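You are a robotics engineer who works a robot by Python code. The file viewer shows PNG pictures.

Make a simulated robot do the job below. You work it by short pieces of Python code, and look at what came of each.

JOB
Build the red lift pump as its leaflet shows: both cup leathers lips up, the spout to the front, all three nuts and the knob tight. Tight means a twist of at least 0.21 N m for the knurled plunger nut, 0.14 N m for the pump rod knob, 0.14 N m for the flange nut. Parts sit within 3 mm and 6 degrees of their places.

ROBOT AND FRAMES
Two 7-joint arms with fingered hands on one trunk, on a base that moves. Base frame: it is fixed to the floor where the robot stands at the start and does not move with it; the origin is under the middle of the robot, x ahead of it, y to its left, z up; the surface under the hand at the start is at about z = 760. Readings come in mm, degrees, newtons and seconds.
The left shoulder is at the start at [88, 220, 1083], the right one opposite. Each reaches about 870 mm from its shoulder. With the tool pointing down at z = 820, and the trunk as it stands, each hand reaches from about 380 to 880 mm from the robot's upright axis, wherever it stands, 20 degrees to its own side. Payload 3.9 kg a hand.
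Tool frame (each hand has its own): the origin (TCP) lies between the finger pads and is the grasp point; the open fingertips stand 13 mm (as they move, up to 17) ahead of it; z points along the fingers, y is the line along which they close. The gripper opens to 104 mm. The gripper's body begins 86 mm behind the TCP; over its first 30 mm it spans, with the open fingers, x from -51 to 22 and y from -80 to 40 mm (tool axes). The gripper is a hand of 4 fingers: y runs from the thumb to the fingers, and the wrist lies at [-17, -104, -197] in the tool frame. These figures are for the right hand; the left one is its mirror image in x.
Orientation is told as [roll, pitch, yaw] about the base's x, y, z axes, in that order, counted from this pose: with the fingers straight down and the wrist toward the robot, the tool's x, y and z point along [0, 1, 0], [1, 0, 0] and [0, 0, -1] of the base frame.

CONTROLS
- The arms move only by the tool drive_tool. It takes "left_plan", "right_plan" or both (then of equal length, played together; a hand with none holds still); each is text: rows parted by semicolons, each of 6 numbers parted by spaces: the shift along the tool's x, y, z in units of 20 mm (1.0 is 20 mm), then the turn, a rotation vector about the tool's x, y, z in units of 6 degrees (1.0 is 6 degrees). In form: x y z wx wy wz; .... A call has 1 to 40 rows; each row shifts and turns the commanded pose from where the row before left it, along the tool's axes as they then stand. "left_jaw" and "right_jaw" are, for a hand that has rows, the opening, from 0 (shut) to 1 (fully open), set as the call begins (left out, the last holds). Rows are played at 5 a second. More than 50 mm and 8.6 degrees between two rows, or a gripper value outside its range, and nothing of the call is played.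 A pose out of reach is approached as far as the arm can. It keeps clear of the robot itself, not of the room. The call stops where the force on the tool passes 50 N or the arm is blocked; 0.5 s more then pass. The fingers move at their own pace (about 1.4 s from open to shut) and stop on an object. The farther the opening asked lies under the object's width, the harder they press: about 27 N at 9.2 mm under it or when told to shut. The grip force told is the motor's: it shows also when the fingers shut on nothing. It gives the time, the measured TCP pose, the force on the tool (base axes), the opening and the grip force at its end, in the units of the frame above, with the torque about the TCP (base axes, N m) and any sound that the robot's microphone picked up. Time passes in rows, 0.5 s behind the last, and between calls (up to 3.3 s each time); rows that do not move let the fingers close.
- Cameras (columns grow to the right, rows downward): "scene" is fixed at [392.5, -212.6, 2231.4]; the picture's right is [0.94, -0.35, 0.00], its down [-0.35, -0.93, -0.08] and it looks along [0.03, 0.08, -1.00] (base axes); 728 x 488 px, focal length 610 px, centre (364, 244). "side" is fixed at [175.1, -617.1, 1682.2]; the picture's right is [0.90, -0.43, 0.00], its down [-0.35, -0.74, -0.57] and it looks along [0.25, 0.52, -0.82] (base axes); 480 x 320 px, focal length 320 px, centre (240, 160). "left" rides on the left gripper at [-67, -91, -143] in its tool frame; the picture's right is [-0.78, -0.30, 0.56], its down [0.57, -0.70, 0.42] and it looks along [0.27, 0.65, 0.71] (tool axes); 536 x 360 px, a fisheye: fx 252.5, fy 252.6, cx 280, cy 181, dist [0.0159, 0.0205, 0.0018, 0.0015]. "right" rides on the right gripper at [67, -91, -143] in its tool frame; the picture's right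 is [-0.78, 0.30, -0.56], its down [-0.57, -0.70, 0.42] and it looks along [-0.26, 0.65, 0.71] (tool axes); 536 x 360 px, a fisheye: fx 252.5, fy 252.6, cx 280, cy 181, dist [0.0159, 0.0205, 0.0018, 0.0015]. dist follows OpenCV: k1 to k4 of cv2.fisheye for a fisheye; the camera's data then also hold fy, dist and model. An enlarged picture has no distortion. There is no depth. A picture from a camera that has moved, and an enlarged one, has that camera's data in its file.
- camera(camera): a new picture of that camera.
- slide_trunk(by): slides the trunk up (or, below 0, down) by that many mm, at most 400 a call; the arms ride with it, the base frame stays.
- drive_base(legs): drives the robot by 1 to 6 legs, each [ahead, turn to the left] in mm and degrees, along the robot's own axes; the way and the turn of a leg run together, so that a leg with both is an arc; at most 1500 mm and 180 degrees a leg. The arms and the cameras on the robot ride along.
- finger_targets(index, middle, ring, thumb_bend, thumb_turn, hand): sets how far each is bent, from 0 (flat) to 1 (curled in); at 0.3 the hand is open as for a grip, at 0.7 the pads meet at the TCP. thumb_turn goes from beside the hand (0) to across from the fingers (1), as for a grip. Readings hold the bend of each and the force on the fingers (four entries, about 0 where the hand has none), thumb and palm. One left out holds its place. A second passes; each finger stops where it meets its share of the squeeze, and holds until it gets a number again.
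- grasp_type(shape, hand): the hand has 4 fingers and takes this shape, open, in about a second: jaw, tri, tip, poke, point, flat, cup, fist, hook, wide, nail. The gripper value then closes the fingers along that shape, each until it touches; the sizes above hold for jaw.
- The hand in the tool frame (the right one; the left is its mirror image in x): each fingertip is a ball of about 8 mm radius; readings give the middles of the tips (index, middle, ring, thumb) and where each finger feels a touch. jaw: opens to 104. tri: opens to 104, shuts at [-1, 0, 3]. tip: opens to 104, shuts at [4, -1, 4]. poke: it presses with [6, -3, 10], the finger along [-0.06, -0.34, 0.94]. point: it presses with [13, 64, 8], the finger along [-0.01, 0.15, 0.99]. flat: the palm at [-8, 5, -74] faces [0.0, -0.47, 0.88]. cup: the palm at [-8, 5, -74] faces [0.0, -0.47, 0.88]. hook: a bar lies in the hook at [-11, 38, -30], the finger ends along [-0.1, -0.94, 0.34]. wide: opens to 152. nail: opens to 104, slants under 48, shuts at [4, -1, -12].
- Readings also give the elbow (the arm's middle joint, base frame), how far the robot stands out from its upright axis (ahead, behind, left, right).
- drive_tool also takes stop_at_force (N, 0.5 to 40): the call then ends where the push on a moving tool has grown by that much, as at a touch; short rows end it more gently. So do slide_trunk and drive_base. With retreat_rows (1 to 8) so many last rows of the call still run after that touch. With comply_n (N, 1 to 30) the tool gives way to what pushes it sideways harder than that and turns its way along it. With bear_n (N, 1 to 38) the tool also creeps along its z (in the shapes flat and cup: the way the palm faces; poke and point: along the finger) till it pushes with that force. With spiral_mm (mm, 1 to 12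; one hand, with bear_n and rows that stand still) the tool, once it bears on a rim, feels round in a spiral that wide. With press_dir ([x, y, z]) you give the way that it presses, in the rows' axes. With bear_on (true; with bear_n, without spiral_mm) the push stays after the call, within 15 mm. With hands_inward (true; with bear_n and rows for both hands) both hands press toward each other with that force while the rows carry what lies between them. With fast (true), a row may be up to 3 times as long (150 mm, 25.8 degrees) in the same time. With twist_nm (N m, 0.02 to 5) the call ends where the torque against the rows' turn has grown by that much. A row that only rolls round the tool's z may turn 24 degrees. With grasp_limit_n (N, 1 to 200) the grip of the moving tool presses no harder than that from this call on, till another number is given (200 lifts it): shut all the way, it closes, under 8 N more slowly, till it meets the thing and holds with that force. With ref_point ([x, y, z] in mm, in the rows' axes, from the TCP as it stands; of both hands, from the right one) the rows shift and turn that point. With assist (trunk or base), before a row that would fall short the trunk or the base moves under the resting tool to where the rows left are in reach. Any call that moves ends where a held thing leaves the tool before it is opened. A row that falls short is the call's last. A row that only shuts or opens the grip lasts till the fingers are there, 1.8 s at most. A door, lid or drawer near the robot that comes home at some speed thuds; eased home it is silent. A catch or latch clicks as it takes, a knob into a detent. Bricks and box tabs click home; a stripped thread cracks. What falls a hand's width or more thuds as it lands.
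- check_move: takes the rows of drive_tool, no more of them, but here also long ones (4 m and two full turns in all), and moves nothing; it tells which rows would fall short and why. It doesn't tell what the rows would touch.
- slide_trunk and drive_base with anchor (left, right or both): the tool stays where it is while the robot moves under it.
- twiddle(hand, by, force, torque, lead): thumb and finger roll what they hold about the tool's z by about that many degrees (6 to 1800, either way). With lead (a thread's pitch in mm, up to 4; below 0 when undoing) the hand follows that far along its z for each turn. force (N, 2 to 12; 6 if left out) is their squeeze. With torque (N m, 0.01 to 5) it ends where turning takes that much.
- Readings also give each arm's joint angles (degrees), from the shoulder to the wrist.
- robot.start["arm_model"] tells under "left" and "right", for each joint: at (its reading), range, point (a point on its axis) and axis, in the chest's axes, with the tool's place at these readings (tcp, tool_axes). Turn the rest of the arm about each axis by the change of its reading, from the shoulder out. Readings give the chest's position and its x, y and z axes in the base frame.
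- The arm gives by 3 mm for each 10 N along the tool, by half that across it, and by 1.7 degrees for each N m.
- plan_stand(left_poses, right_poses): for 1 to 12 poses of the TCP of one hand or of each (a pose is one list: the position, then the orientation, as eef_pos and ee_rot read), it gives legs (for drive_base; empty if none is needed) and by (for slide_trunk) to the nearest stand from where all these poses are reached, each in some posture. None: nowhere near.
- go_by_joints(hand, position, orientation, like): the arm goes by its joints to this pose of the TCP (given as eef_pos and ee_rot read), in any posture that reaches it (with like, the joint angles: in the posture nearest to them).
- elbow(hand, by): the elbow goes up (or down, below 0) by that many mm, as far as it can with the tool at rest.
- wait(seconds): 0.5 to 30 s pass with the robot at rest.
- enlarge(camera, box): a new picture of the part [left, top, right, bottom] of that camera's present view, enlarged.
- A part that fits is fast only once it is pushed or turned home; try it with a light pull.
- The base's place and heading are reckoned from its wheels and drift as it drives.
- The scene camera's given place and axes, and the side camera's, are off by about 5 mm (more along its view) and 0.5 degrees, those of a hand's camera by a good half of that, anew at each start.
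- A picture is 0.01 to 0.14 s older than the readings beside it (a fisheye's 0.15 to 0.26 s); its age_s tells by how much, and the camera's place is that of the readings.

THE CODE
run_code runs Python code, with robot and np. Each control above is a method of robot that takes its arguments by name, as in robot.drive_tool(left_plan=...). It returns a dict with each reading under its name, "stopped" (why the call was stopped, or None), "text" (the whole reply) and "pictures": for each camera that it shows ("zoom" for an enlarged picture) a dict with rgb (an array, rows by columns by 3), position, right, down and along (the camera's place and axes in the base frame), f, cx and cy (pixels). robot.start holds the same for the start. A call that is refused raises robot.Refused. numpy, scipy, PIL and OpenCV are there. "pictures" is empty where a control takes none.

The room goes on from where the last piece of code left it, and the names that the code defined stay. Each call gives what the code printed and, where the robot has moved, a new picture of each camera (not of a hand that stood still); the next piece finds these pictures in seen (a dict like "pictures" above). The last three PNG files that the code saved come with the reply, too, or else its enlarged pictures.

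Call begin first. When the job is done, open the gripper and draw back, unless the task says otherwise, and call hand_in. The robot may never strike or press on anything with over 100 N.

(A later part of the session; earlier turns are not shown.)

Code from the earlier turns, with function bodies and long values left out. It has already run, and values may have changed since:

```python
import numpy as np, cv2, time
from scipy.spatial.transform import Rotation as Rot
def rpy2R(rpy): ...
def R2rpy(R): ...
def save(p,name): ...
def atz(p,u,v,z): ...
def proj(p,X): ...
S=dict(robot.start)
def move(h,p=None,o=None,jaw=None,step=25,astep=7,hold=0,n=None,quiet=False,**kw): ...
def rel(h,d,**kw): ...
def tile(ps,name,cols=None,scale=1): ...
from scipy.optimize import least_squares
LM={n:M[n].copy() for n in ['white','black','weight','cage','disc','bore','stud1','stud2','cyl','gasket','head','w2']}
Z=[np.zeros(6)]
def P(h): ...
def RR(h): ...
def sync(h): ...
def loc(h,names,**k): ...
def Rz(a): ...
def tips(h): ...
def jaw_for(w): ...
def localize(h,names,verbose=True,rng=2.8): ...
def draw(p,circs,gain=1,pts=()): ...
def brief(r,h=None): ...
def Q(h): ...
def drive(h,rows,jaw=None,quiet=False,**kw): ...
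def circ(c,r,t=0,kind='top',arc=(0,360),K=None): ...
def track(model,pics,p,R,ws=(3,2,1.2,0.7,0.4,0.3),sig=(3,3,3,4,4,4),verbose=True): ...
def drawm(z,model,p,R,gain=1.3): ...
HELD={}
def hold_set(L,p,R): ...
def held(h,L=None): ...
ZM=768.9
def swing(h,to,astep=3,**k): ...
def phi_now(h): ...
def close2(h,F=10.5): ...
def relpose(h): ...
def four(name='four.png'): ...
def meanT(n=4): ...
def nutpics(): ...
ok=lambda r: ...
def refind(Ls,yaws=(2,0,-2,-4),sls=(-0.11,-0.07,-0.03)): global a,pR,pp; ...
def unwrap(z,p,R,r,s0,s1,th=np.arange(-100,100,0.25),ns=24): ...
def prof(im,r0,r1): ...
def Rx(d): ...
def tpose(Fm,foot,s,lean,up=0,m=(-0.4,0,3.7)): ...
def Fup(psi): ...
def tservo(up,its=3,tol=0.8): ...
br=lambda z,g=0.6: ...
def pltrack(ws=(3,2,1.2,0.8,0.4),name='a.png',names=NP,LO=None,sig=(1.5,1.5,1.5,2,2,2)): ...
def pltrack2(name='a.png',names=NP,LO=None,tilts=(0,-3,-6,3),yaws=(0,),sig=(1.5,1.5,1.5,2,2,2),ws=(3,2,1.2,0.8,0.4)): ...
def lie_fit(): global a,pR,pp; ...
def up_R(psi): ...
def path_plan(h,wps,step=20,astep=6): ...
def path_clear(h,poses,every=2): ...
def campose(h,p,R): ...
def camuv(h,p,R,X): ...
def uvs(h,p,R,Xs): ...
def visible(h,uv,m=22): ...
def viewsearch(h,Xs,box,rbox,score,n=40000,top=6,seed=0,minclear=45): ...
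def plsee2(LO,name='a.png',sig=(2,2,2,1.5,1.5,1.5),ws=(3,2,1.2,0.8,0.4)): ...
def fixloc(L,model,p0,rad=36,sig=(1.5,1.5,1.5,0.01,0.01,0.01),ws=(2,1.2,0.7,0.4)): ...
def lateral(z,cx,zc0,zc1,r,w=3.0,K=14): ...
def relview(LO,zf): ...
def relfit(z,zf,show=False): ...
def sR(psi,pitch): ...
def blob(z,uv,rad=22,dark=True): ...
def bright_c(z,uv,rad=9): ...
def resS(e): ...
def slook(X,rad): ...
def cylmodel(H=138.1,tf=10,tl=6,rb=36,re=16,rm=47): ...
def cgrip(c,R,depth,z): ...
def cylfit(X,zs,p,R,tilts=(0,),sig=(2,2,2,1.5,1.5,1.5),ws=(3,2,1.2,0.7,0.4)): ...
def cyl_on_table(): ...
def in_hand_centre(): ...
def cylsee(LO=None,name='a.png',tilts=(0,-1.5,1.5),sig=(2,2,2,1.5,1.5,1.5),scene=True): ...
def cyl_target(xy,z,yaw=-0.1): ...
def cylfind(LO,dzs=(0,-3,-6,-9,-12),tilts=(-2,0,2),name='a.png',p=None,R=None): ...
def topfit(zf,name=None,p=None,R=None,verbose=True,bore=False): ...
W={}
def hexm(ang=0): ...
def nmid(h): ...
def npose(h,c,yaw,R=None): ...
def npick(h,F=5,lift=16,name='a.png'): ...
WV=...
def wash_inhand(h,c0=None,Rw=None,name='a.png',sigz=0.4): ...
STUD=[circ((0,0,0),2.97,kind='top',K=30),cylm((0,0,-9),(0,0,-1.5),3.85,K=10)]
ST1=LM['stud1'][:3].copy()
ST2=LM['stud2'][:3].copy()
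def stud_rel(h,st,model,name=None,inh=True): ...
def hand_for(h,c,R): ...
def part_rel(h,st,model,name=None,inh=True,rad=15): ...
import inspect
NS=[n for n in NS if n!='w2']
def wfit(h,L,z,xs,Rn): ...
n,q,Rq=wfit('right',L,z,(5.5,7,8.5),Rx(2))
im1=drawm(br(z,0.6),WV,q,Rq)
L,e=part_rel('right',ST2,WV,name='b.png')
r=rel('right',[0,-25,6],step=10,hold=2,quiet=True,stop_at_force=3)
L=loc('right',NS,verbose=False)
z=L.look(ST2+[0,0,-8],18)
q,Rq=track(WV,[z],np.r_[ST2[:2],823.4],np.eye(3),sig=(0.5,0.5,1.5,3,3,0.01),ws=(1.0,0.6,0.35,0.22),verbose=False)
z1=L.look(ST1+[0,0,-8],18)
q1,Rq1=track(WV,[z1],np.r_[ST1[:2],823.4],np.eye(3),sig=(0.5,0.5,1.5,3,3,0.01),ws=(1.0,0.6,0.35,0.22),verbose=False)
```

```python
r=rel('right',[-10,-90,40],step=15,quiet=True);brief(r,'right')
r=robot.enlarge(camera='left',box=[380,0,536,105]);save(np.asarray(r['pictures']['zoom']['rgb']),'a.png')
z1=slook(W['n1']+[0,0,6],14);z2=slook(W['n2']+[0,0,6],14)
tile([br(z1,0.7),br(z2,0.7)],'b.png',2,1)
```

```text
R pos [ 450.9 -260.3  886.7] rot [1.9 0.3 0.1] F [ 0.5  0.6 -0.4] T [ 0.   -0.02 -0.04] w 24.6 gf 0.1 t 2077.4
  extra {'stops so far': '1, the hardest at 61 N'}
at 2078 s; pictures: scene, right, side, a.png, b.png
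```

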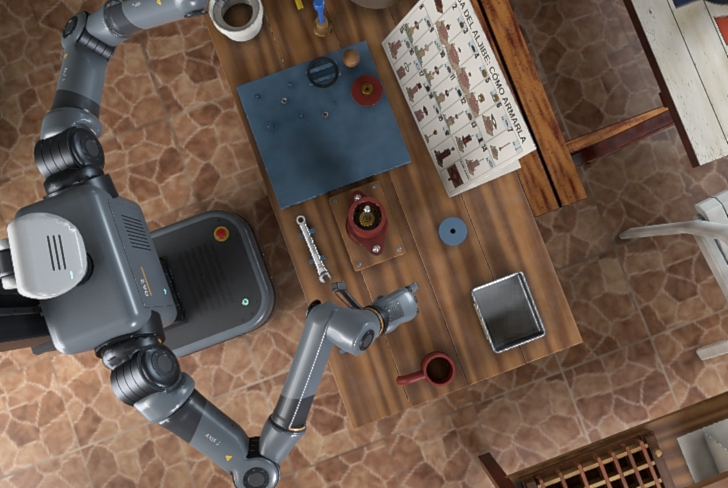

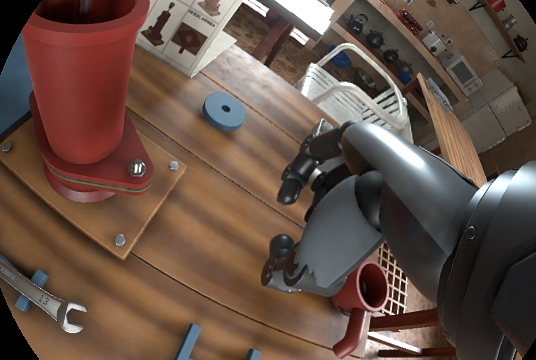

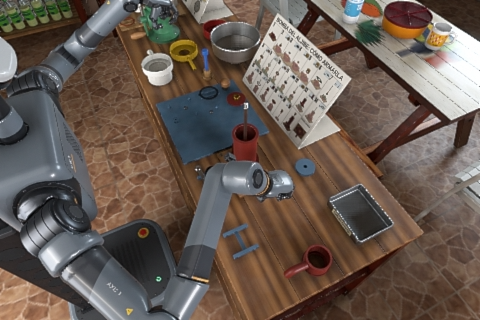

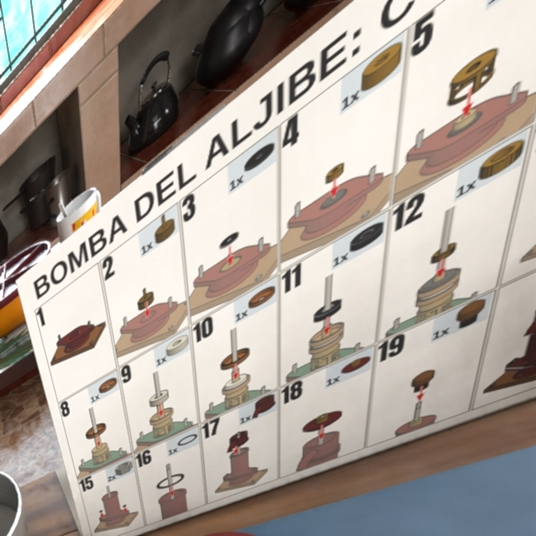

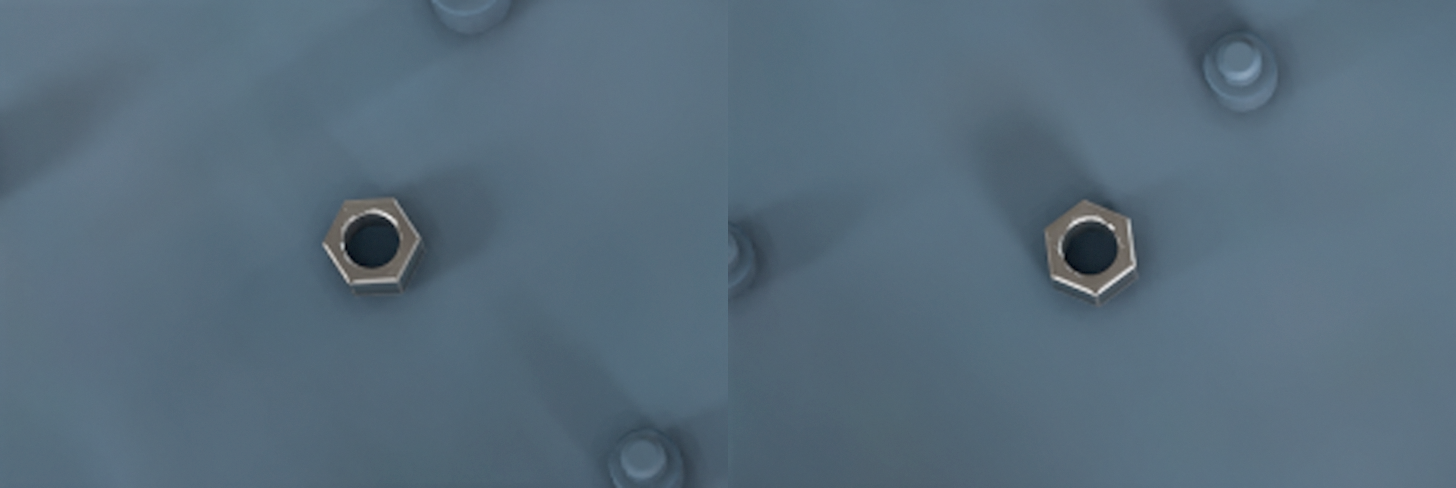

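```python
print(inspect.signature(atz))
def hexfit(z,uv,h=ZM+6.5):
    X=np.array([atz(z,np.array(u,float),h) for u in uv]);c=X.mean(0);d=X-c
    a=np.angle(np.mean(np.exp(6j*np.arctan2(d[:,1],d[:,0]))))/6
    return c,np.degrees(a),np.hypot(d[:,0],d[:,1]).mean()
print(hexfit(z1,[(345,199),(393,197),(420,237),(399,278),(349,280),(322,241)]))
print(hexfit(z2,[(1087-728,199),(1131-728,219),(1135-728,266),(1096-728,293),(1051-728,272),(1045-728,226)]))
print(circ((0,0,6.5),3.9,kind='top',K=4))
print(circ((0,0,6.5),(6.3,0),kind='top',K=6))
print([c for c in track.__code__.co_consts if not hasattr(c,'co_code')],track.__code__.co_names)
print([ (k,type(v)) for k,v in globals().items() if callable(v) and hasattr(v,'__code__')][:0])
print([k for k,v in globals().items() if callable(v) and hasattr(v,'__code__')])
```

```text
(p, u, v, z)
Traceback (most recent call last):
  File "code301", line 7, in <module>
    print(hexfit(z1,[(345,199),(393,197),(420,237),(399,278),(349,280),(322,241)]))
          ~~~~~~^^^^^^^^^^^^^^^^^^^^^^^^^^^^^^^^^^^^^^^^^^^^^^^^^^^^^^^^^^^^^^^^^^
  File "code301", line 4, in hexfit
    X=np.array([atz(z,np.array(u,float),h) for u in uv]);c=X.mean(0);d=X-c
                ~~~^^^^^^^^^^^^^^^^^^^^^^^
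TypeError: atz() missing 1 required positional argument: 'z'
at 2078 s; pictures: none, as the robot has not moved
```

```python
def hexfit(z,uv,h=ZM+6.5):
    X=np.array([atz(z,u[0],u[1],h) for u in uv]);c=X.mean(0);d=X-c
    a=np.angle(np.mean(np.exp(6j*np.arctan2(d[:,1],d[:,0]))))/6
    return c,np.degrees(a),np.hypot(d[:,0],d[:,1]).mean()
H1=hexfit(z1,[(345,199),(393,197),(420,237),(399,278),(349,280),(322,241)]);print(H1)
H2=hexfit(z2,[(1087-728,199),(1131-728,219),(1135-728,266),(1096-728,293),(1051-728,272),(1045-728,226)]);print(H2)
print(circ((0,0,6.5),3.9,kind='top',K=4))
print(circ((0,0,6.5),(6.3,0),kind='top',K=6))
print(WV)
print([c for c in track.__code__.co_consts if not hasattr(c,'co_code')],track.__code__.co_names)
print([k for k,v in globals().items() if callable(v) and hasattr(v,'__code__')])
```

```text
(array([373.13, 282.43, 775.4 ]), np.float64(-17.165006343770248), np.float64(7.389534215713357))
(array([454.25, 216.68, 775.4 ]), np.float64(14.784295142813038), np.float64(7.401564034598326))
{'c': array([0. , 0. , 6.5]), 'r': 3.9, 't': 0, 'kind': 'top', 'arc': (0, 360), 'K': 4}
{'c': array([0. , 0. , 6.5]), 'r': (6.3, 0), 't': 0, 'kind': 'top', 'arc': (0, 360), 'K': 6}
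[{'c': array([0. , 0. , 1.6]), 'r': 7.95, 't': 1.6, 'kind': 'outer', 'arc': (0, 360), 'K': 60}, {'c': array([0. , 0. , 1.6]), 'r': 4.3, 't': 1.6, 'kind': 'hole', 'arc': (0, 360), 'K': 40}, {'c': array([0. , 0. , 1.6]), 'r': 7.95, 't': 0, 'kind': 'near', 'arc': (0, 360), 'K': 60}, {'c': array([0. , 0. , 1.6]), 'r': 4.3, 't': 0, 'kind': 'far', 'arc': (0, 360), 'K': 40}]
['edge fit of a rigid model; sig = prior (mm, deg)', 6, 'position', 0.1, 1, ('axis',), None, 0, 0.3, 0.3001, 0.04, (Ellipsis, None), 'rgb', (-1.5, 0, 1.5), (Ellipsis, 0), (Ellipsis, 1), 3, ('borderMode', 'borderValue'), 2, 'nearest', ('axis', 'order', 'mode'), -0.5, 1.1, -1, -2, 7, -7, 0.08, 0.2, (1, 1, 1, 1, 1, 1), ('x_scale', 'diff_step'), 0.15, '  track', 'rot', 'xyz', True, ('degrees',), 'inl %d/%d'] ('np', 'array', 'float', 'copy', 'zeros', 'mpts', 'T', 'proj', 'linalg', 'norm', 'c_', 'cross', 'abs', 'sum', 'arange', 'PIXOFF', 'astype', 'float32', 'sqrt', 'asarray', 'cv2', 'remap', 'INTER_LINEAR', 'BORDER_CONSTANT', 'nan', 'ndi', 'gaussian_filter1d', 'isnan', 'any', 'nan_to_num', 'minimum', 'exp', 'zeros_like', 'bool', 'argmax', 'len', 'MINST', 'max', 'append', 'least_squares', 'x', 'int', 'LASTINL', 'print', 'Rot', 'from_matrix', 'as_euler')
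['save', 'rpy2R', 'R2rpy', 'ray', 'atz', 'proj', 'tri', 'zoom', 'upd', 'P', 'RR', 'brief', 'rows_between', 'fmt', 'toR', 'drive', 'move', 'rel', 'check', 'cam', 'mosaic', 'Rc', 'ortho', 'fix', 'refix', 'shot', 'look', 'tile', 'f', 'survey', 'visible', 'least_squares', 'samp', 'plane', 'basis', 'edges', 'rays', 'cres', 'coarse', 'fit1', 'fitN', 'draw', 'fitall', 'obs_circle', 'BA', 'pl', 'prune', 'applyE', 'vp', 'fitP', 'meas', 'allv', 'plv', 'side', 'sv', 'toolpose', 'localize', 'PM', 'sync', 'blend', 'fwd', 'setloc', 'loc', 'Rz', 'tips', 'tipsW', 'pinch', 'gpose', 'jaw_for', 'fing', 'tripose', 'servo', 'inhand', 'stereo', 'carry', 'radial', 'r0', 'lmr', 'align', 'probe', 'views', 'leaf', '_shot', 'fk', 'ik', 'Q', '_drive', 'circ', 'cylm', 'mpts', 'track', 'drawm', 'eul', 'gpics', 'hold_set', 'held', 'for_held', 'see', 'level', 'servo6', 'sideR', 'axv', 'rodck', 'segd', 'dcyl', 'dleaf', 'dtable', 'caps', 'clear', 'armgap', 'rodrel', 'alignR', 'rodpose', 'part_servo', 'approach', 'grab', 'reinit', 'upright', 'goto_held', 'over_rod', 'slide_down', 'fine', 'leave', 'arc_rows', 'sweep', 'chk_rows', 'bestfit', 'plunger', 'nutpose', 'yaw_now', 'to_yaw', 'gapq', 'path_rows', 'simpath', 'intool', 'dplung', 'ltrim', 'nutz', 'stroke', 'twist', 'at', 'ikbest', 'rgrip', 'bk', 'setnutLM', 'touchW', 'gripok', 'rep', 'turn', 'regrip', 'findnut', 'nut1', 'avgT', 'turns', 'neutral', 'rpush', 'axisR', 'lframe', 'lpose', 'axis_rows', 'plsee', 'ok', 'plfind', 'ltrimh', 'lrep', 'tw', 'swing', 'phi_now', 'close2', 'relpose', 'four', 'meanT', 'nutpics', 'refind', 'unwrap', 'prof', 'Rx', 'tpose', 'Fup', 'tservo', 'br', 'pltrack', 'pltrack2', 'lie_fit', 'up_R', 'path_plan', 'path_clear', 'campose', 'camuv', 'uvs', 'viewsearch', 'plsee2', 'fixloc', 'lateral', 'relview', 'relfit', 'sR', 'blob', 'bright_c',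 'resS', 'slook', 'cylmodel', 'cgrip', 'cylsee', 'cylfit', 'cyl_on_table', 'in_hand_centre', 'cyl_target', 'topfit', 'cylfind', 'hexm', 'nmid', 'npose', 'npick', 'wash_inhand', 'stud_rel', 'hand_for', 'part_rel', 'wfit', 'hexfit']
at 2078 s; pictures: none, as the robot has not moved
```

```python
W['n1']=np.r_[H1[0][:2],ZM];W['n2']=np.r_[H2[0][:2],ZM];W['n1R']=Rz(12.8);W['n2R']=Rz(-15.2)
def nutgrip(h,c,ang):
    s=-1 if h=='left' else 1
    R=rpy2R([0,0,ang-s*13.4]);return np.array(c,float)-R@np.array([s*4.6,-2.2,-2.5]),R
pn,Rn=nutgrip('left',W['n2'],-15.2);print(pn,R2rpy(Rn))
sync('left')
wps=[([430,280,980],Rn),(pn+[0,0,70],Rn)]
rows,poses=path_plan('left',wps);path_clear('left',poses,4)
r=drive('left',rows,quiet=True);brief(r,'left');print(Q('left'))
r=move('left',pn+[0,0,30],Rn,step=12,hold=2,quiet=True);brief(r,'left')
L=loc('left',['ringin','bFL','bNL','stud1'],verbose=False);z=L.look(W['n2']+[0,0,4],16);print(L.n)
q,Rq=track(hexm(0),[z],W['n2'],W['n2R'],sig=(1.5,1.5,0.3,0.01,0.01,6),ws=(1.2,0.7,0.4,0.25),verbose=False);print(q,np.degrees(np.arctan2(Rq[1,0],Rq[0,0])),LASTINL)
save(cv2.resize(drawm(br(z,0.6),hexm(0),q,Rq),None,fx=1.5,fy=1.5),'a.png')
```

```text
[456.59 221.21 766.4 ] [ 0.   0.  -1.8]
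0 [  18.   65.   14.  117.   52. -101.   40.] 0.0 [(179, 'palm', 'bottle'), (239, 'neck', 'bottle')]
4 [  22.   63.    6.  122.   53. -100.   40.] 0.0 [(164, 'palm', 'bottle'), (228, 'neck', 'bottle')]
8 [ 28.  59.  -3. 125.  54. -98.  39.] 0.0 [(173, 'palm', 'bottle'), (207, 'upper', 'table')]
12 [ 26.  56. -13. 125.  46. -92.  41.] 0.0 [(153, 'palm', 'bottle'), (191, 'upper', 'table')]
16 [ 24.  51. -22. 121.  36. -84.  43.] 0.0 [(137, 'palm', 'table'), (143, 'palm', 'bottle')]
17 [ 24.  50. -25. 120.  34. -83.  44.] 0.0 [(119, 'palm', 'table'), (146, 'neck', 'table')]
L pos [455.8 222.4 837.7] rot [ 0.1  0.3 -1.4] F [-0.5  0.3 -0.4] T [-0.02  0.   -0.01] w 24.5 gf 0.0 t 2081.9
  extra {'stops so far': '1, the hardest at 61 N'}
[ 24.2  49.9 -25.2 120.   33.6 -83.2  44.2]
L pos [457.2 221.3 796.9] rot [ 0.1 -0.2 -1.9] F [ 0.34  0.   -0.22] T [-0.03 -0.03 -0.01] w 24.5 gf 0.0 t 2083.3
  extra {'stops so far': '1, the hardest at 61 N'}
['bFL']
[454.42 217.75 768.98] -13.19541789407713 43
at 2084 s; pictures: scene, left, side, a.png
```

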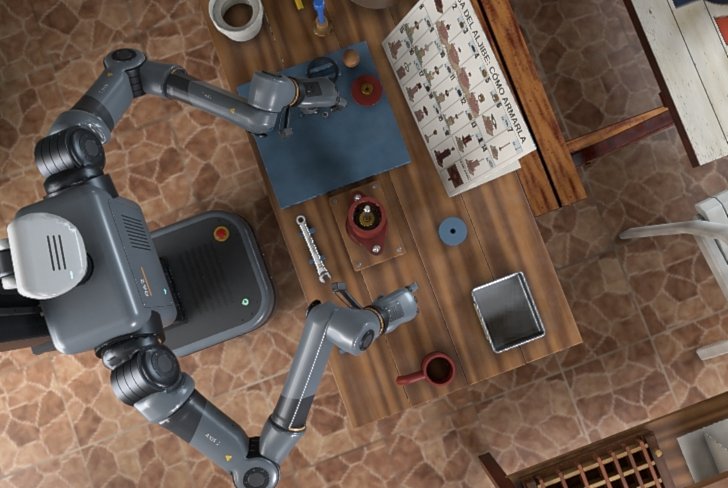

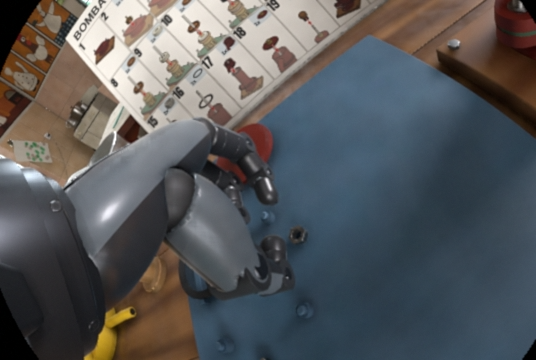

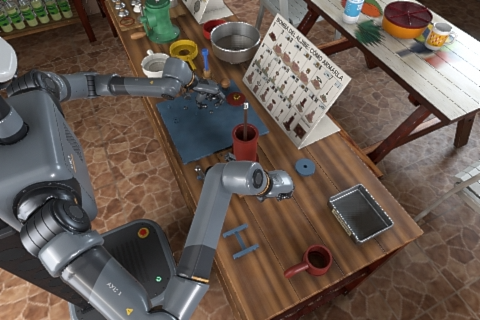

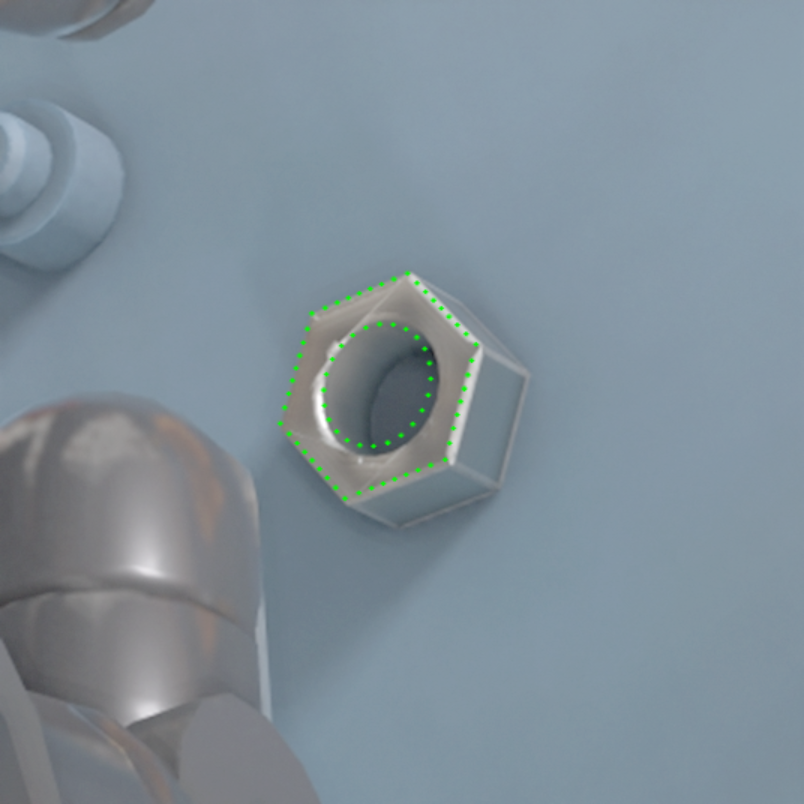

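```python
def nutm(a=6.42,h=6.5,rh=4.3): return [circ((0,0,h),(a,0),kind='top',K=60),circ((0,0,h),rh,kind='top',K=30),circ((0,0,0),(a,0),kind='near',K=60)]
for a,h_,rh in[(6.42,6.5,4.3),(6.5,6.5,4.3),(6.42,6.8,4.3),(6.42,6.2,4.3),(6.42,6.5,4.1)]:
    q2,Rq2=track(nutm(a,h_,rh),[z],q,Rq,sig=(1.5,1.5,0.3,0.01,0.01,6),ws=(0.7,0.4,0.25,0.15),verbose=False);print(a,h_,rh,q2,np.degrees(np.arctan2(Rq2[1,0],Rq2[0,0])),LASTINL)
NUT=nutm()
q2,Rq2=track(NUT,[z],q,Rq,sig=(1.5,1.5,0.3,0.01,0.01,6),ws=(0.7,0.4,0.25,0.15),verbose=False)
im0=drawm(br(z,0.6),NUT,q2,Rq2)
def nut_on_mat(h,key,dz,names=[],tol=0.55,its=3):
    for i in range(its+1):
        L=loc(h,names,verbose=False) if names else localize(h,[],verbose=False)
        z=L.look(W[key]+[0,0,4],18);best=None
        for d in([0,0],[1,0],[-1,0],[0,1],[0,-1]):
            q,Rq=track(NUT,[z],W[key]+np.r_[d,0],W[key+'R'],sig=(1.5,1.5,0.3,0.01,0.01,4),ws=(1.0,0.6,0.35,0.2),verbose=False)
            if best is None or LASTINL>best[0]: best=(LASTINL,q,Rq)
        n,q,Rq=best;s=-1 if h=='left' else 1
        tgt=q+[0,0,dz]-L.R@np.array([s*4.6,-2.2,-2.5]);e=tgt-L.p
        print('  nut',q,round(np.degrees(np.arctan2(Rq[1,0],Rq[0,0])),1),n,'err',e)
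        if (np.hypot(*e[:2])<tol and abs(e[2])<1.3) or i==its: break
        rel(h,e*[0.8,0.8,0.8],step=8,hold=2,quiet=True,stop_at_force=3)
    return drawm(br(z,0.6),NUT,q,Rq)
r=rel('left',q2-W['n2']+[0,0,-24],step=8,hold=2,quiet=True,stop_at_force=3);brief(r,'left')
im1=nut_on_mat('left','n2',5)
tile([im0,im1],'a.png',2,1.2)
```

```text
6.42 6.5 4.3 [454.23 217.57 769.09] -12.762202978594834 85
6.5 6.5 4.3 [454.01 217.55 769.24] -13.374620226549357 102
6.42 6.8 4.3 [453.96 217.49 769.17] -13.57193481768812 95
6.42 6.2 4.3 [454.1  217.56 769.53] -12.854609979184634 95
6.42 6.5 4.1 [454.51 217.7  768.72] -12.343913695513288 94
L pos [457.2 222.8 772.3] rot [ 0.1 -0.2 -1.9] F [ 0.12  0.1  -0.27] T [-0.02  0.02  0.  ] w 24.5 gf 0.0 t 2085.3
  extra {'stops so far': '1, the hardest at 61 N'}
  nut [453.52 215.96 770.02] -13.2 102 err [-1.1  -1.85  0.68]
  nut [452.59 215.91 769.83] -13.3 101 err [-0.93 -0.94  0.79]
  nut [453.21 215.82 769.9 ] -13.1 101 err [ 0.86  0.2  -0.46]
  nut [453.17 215.73 769.92] -13.4 103 err [ 0.82  0.23 -0.44]
at 2090 s; pictures: scene, left, side, a.png
```

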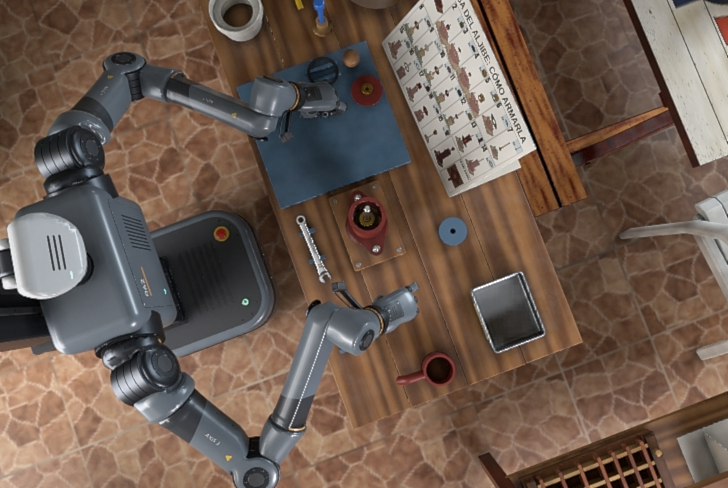

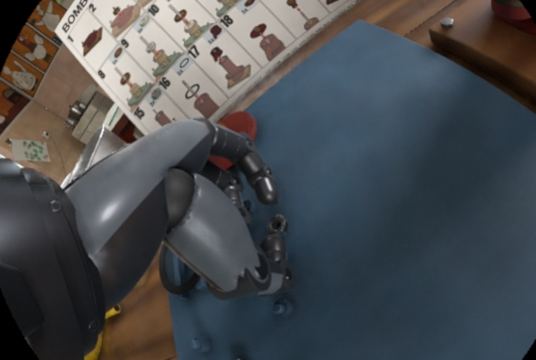

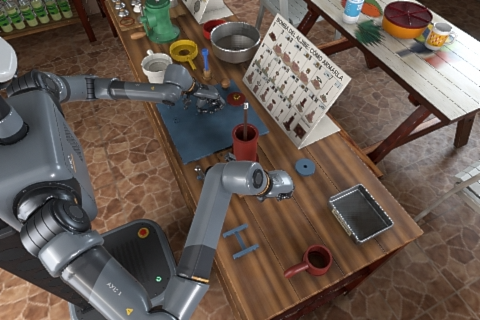

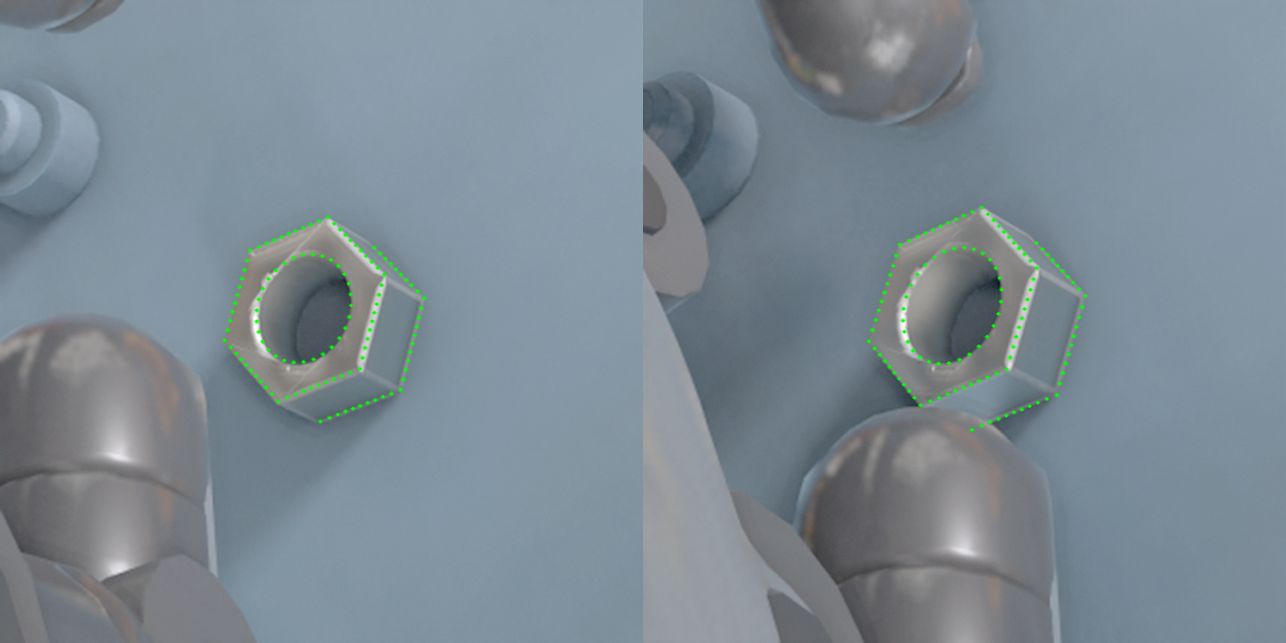

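```python
NUT=nutm(6.5)
def nut_tool(h,c0,Rt,sigz=0.3,tilt=0.01,name=None,yaws=(0,),rad=14):
    X=localize(h,[],verbose=False);c=X.p+X.R@np.array(c0);z=X.look(c+[0,0,3],rad);res=[]
    for yw in yaws:
      for d in([0,0],[1,0],[-1,0],[0,1],[0,-1]):
        q,Rq=track(NUT,[z],c+X.R@np.r_[d,0],Rz(yw)@X.R@Rt,sig=(1.5,1.5,sigz,tilt,tilt,6),ws=(1.0,0.6,0.35,0.2),verbose=False);res.append((LASTINL,q,Rq))
    res.sort(key=lambda x:-x[0])
    for n,q,Rq in res[:2]: print('  ',n,X.R.T@(q-X.p),'tilt',Rq[:2,2]*57.3,'ang',round(np.degrees(np.arctan2(Rq[1,0],Rq[0,0])),1))
    n,q,Rq=res[0];hold_set(X,q,Rq)
    im=drawm(br(z,0.6),NUT,q,Rq)
    if name: tile([im,draw(br(z,0.6),[],1)],name,2,1.2)
    return X,q,Rq,im
h='left'
rel(h,[0.6,0.5,0],quiet=True)
r=drive(h,Z*10,bear_n=3,quiet=True);brief(r,h)
X,q,Rq,im=nut_tool(h,[-4.6,-2.2,-3.3],RR(h).T@Rz(-13.3),sigz=0.05,name='a.png')
```

```text
L pos [455.8 220.9 766. ] rot [-0.1 -0.4 -1.8] F [-0.14  0.08  1.53] T [-0.06  0.03  0.01] w 23.6 gf 0.0 t 2092.5
   touch [[-11.0, 16.4, -4.0], None, None, [-6.3, -16.0, -3.8]] ff [2.0, 0.1, 0.0, 0.1, 2.7]
  extra {'stops so far': '1, the hardest at 61 N'}
   102 [-4.39 -2.42 -3.32] tilt [ 0.06 -0.17] ang -13.2
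   101 [-4.39 -2.41 -3.32] tilt [ 0.06 -0.17] ang -13.2
at 2093 s; pictures: scene, left, side, a.png
```

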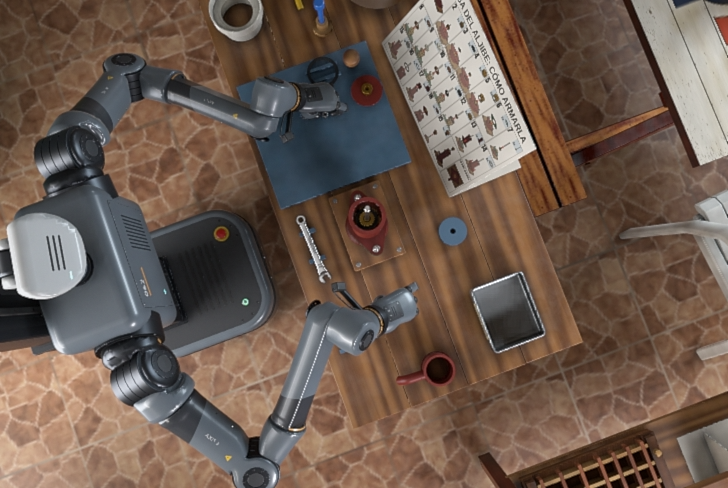

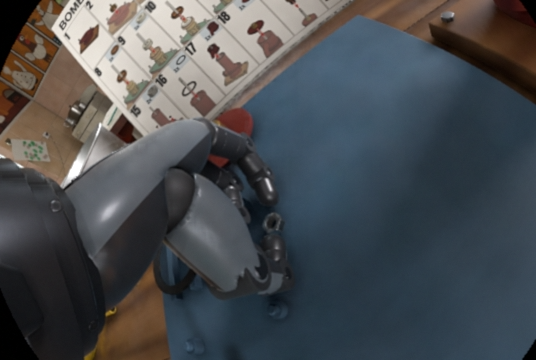

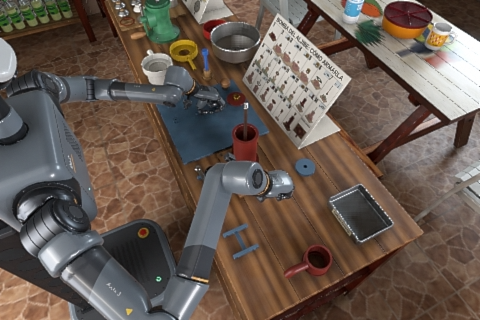

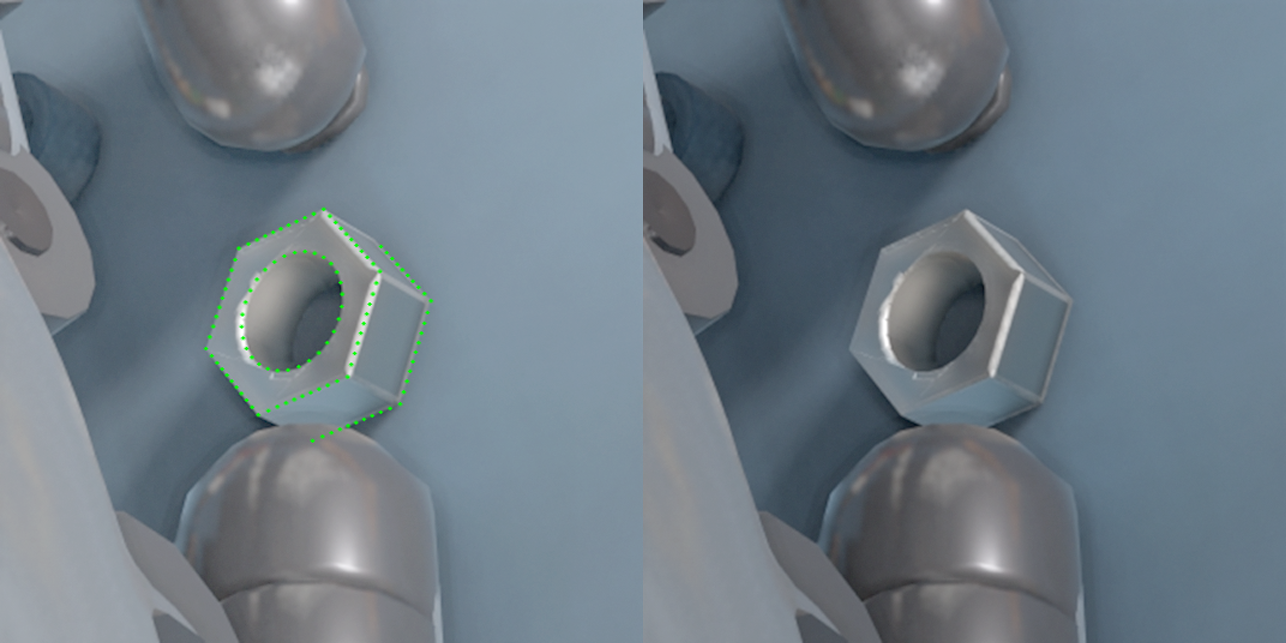

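```python
h='left'
Rt=RR(h).T@Rz(-13.3)
r=drive(h,Z*8,jaw=0.0,grasp_limit_n=4,bear_n=3,quiet=True);brief(r,h);print(tips(h)[[0,3]].tolist());sync(h)
X,q,Rq,im0=nut_tool(h,[-4.4,-3,-3.3],Rt,sigz=0.2,tilt=3)
r=move(h,P(h)+[0,0,16],step=8,hold=2,quiet=True);brief(r,h);print(tips(h)[[0,3]].tolist())
X,q,Rq,im1=nut_tool(h,HELD[h][0],HELD[h][1],sigz=0.3,tilt=4)
tile([im0,im1],'a.png',2,1.2)
```

```text
L pos [455.5 220.6 765.6] rot [-0.1 -0.3 -1.9] F [0.6  0.16 2.71] T [ 0.   -0.01 -0.01] w 9.0 gf 3.8 t 2094.8
   touch [[-5.2, 4.6, -7.8], None, None, [-3.3, -9.8, -10.2]] ff [4.2, 0.0, 0.1, 0.0, 4.5]
  extra {'stops so far': '1, the hardest at 61 N'}
[[-7.1, 8.0, -11.8], [-0.6, -14.9, -14.6]]
   89 [-3.86 -2.44 -3.33] tilt [-1.05 -0.88] ang -15.8
   87 [-3.6  -2.39 -3.1 ] tilt [0.67 1.68] ang -16.3
L pos [456.5 221.9 778.9] rot [ 0.  -0.2 -1.9] F [ 0.11  0.1  -0.29] T [0.01 0.04 0.02] w 8.2 gf 4.4 t 2096.2
   touch [[-5.0, 3.7, -7.6], None, None, [-2.0, -8.5, -10.1]] ff [2.5, 0.1, 0.0, 0.0, 2.7]
  extra {'stops so far': '1, the hardest at 61 N'}
[[-7.1, 8.0, -11.8], [0.2, -15.0, -13.4]]
   93 [-3.8  -2.53 -2.91] tilt [-1.27 -0.93] ang -16.8
   87 [-4.07 -3.07 -3.41] tilt [ 2.49 -0.12] ang -16.2
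at 2097 s; pictures: scene, left, side, a.png
```

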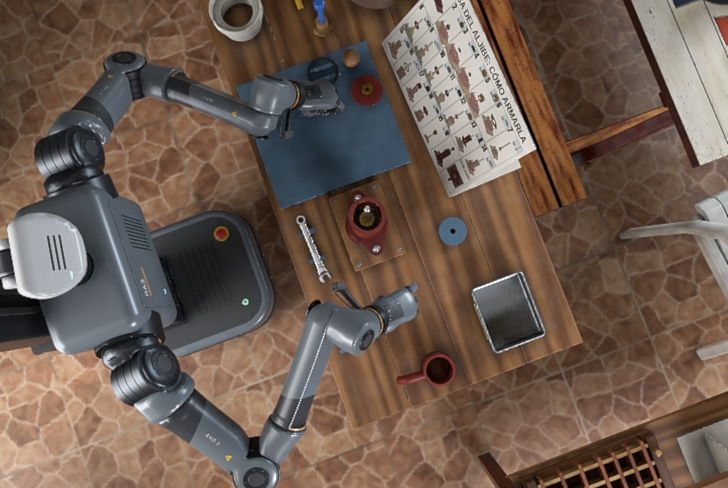

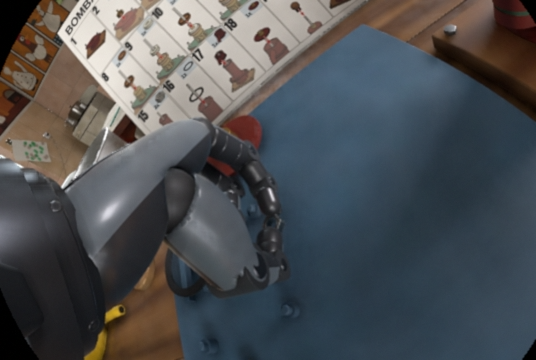

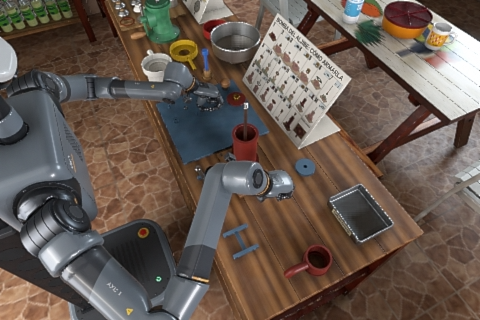

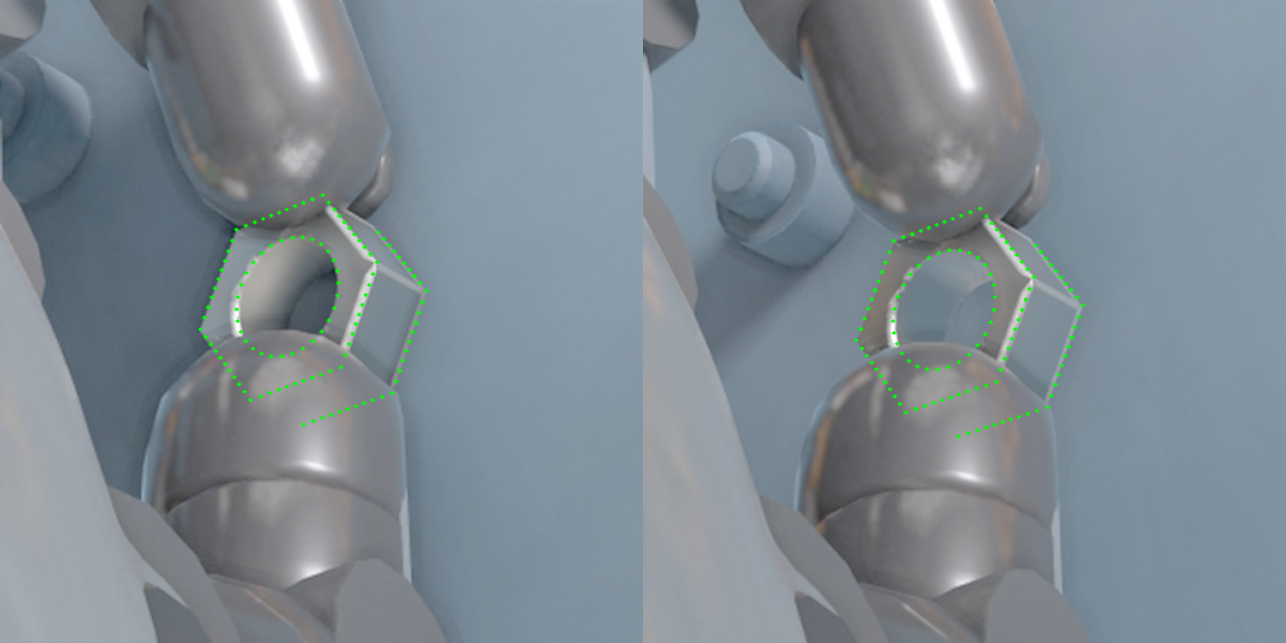

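```python
h='left'
R1=Rx(-1.5)@rpy2R([0,0,0])
ph=hand_for(h,ST1+[0,0,10],R1)
wps=[(P(h)+[0,-10,30],R1),(ph+[0,120,12],R1),(ph+[0,22,4],R1)]
rows,poses=path_plan(h,wps,step=22)
r=drive(h,rows,grasp_limit_n=2.8,quiet=True);brief(r,h)
r=move(h,ph,R1,step=8,hold=1,quiet=True,stop_at_force=2.5);brief(r,h)
def nut_rel(h,st,name=None,names=None,rad=15,sig=(0.8,0.8,0.3,3,3,3),dz=5):
    L=loc(h,names or [n for n in NS if np.linalg.norm(LM[n][:3]-st)>1],verbose=False);z=L.look(st+[0,0,dz],rad)
    p0,R0=held(h,L);best=None
    for d in([0,0,0],[0.7,0,0],[-0.7,0,0],[0,0.7,0],[0,-0.7,0],[0,0,-0.8]):
        p,R=track(NUT,[z],p0+d,R0,sig=sig,ws=(0.8,0.5,0.3,0.2),verbose=False)
        if best is None or LASTINL>best[0]: best=(LASTINL,p,R)
    n,p,R=best;hold_set(L,p,R)
    print('  nut',p,'tilt',np.round(R[:2,2]*57.3,1),'ang',round(np.degrees(np.arctan2(R[1,0],R[0,0])),1),n,'err',p-st,'inhand',HELD[h][0],L.n)
    im=drawm(dict(z,rgb=drawm(br(z,0.6),STUD[:1],st,np.eye(3))),NUT,p,R)
    if name: tile([im,draw(br(z,0.6),[],1)],name,2,1.2)
    return L,p-st,n
L,e,n=nut_rel(h,ST1,'a.png',names=NS,dz=8,rad=17)
```

```text
L pos [458.1  14.6 846.8] rot [-1.4  0.3  0.1] F [ 0.2 -0.1 -0.3] T [-0.02  0.    0.  ] w 6.7 gf 2.8 t 2099.6
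   touch [[-2.9, 4.2, -5.0], None, None, [1.6, -9.0, -6.0]] ff [2.2, 0.0, 0.0, 0.0, 2.4]
  extra {'stops so far': '1, the hardest at 61 N'}
L pos [459.1  -7.2 841.7] rot [-1.8  0.   0. ] F [-1.   0.3 -0.6] T [-0.03  0.01  0.04] w 6.7 gf 3.1 t 2101.0
   touch [[-3.6, 4.2, -4.7], None, None, [1.2, -9.4, -5.8]] ff [2.2, 0.0, 0.0, 0.1, 2.3]
  extra {'stops so far': '1, the hardest at 61 N'}
  nut [457.03 -10.45 843.91] tilt [ 1.9 -5.6] ang -11.0 76 err [ 1.83 -0.35  7.12] inhand [-3.43 -2.59 -2.11] ['stud2', 'bNL', 'bNR', 'bFR']
at 2102 s; pictures: scene, left, side, a.png
```

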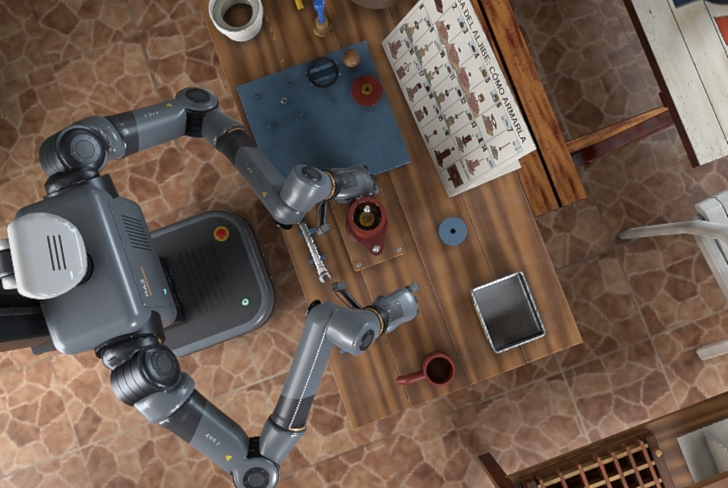

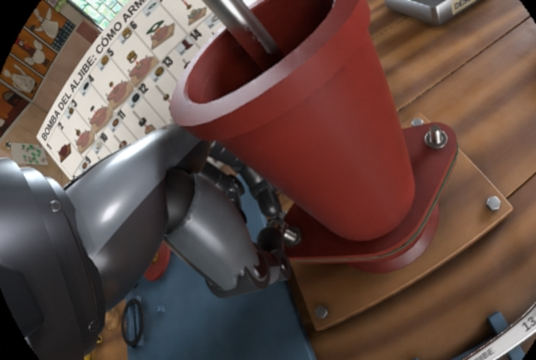

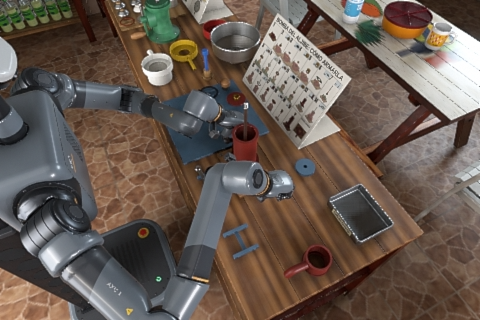

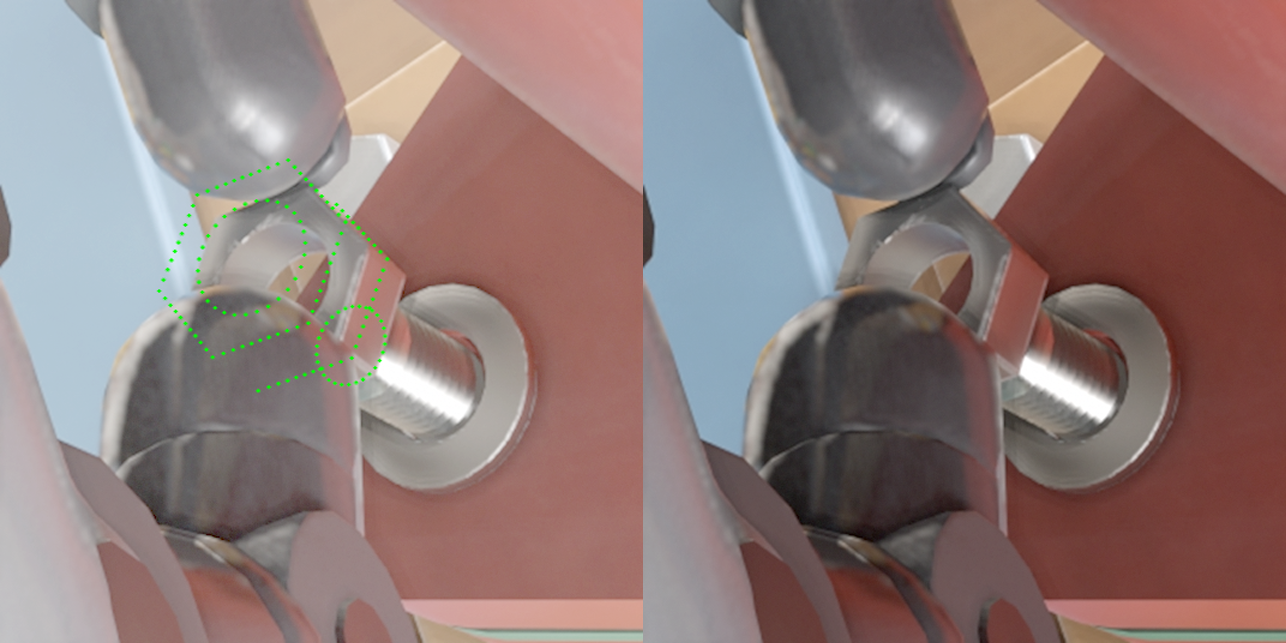

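```python
h='left'
def nut_fit(L,z,cs,Rt,sig=(1,1,0.6,5,5,6),yaws=(0,),top=3):
    res=[]
    for c in cs:
      for yw in yaws:
        p,R=track(NUT,[z],L.p+L.R@np.array(c,float),Rz(yw)@Rt,sig=sig,ws=(0.9,0.55,0.3,0.2),verbose=False);res.append((LASTINL,p,R))
    res.sort(key=lambda x:-x[0])
    for n,p,R in res[:top]: print('  ',n,p,'tool',L.R.T@(p-L.p),'tilt',np.round(R[:2,2]*57.3,1),'ang',round(np.degrees(np.arctan2(R[1,0],R[0,0])),1))
    return res[0]
L=loc(h,NS,verbose=False);z=L.look(ST1+[0,0,6],15)
n,p,R=nut_fit(L,z,[(x,y,zz) for x in(-3,-1.5) for y in(-3.5,-2.5) for zz in(-1.5,-0.3,1)],Rz(-14),yaws=(0,-8))
hold_set(L,p,R);print(p-ST1,S['left_gripper_width'])
tile([drawm(br(z,0.6),NUT,p,R),draw(br(z,0.6),[],1)],'a.png',2,1.2)
```

```text
87 [456.5  -10.2  841.05] tool [-3.09 -3.12  0.76] tilt [ 2.  -5.2] ang -9.2
   85 [456.48 -10.23 841.08] tool [-3.12 -3.14  0.72] tilt [ 1.9 -5.1] ang -9.2
   84 [456.3  -10.34 841.35] tool [-3.24 -3.32  0.46] tilt [ 1.8 -4.9] ang -9.1
[ 1.3  -0.1   4.25] 6.7
at 2102 s; pictures: a.png
```

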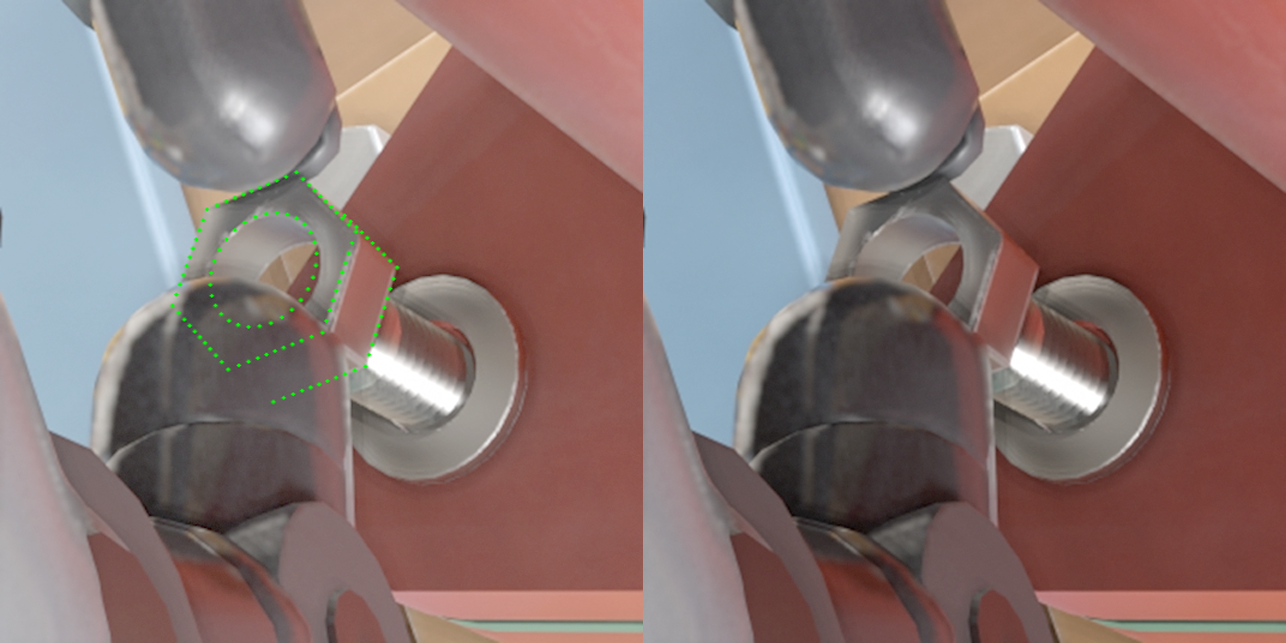

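```python
def hexpnp(L,z,pts,p0,R0,sigp=(1.5,1.5,1.5)):
    # pts: list of (k,top,u,v); vertex k at angle 30+60k
    rv=7.4
    M=np.array([[rv*np.cos(np.radians(30+60*k)),rv*np.sin(np.radians(30+60*k)),6.5 if t else 0] for k,t,u,v in pts]);uv=np.array([[u,v] for k,t,u,v in pts])
    def f(x):
        R=Rot.from_rotvec(x[3:]*0.01).as_matrix()@R0;X=p0+x[:3]+M@R.T
        return np.r_[(np.array([proj(z,xx) for xx in X])[:,:2]-uv).ravel()/1.5,x[:3]/np.array(sigp)]
    s=least_squares(f,np.zeros(6));x=s.x;R=Rot.from_rotvec(x[3:]*0.01).as_matrix()@R0
    print(np.round(f(x),1));return p0+x[:3],R
rv=7.4
for k in range(6): print(k,np.array(proj(z,p+R@np.array([rv*np.cos(np.radians(30+60*k)),rv*np.sin(np.radians(30+60*k)),6.5]))[:2])*1.2+[643,0])
```

```text
0 [850.86 210.35]
1 [816.69 305.3 ]
2 [871.79 368.12]
3 [964.59 331.67]
4 [997.56 232.17]
5 [939.03 173.72]
at 2102 s; pictures: none, as the robot has not moved
```

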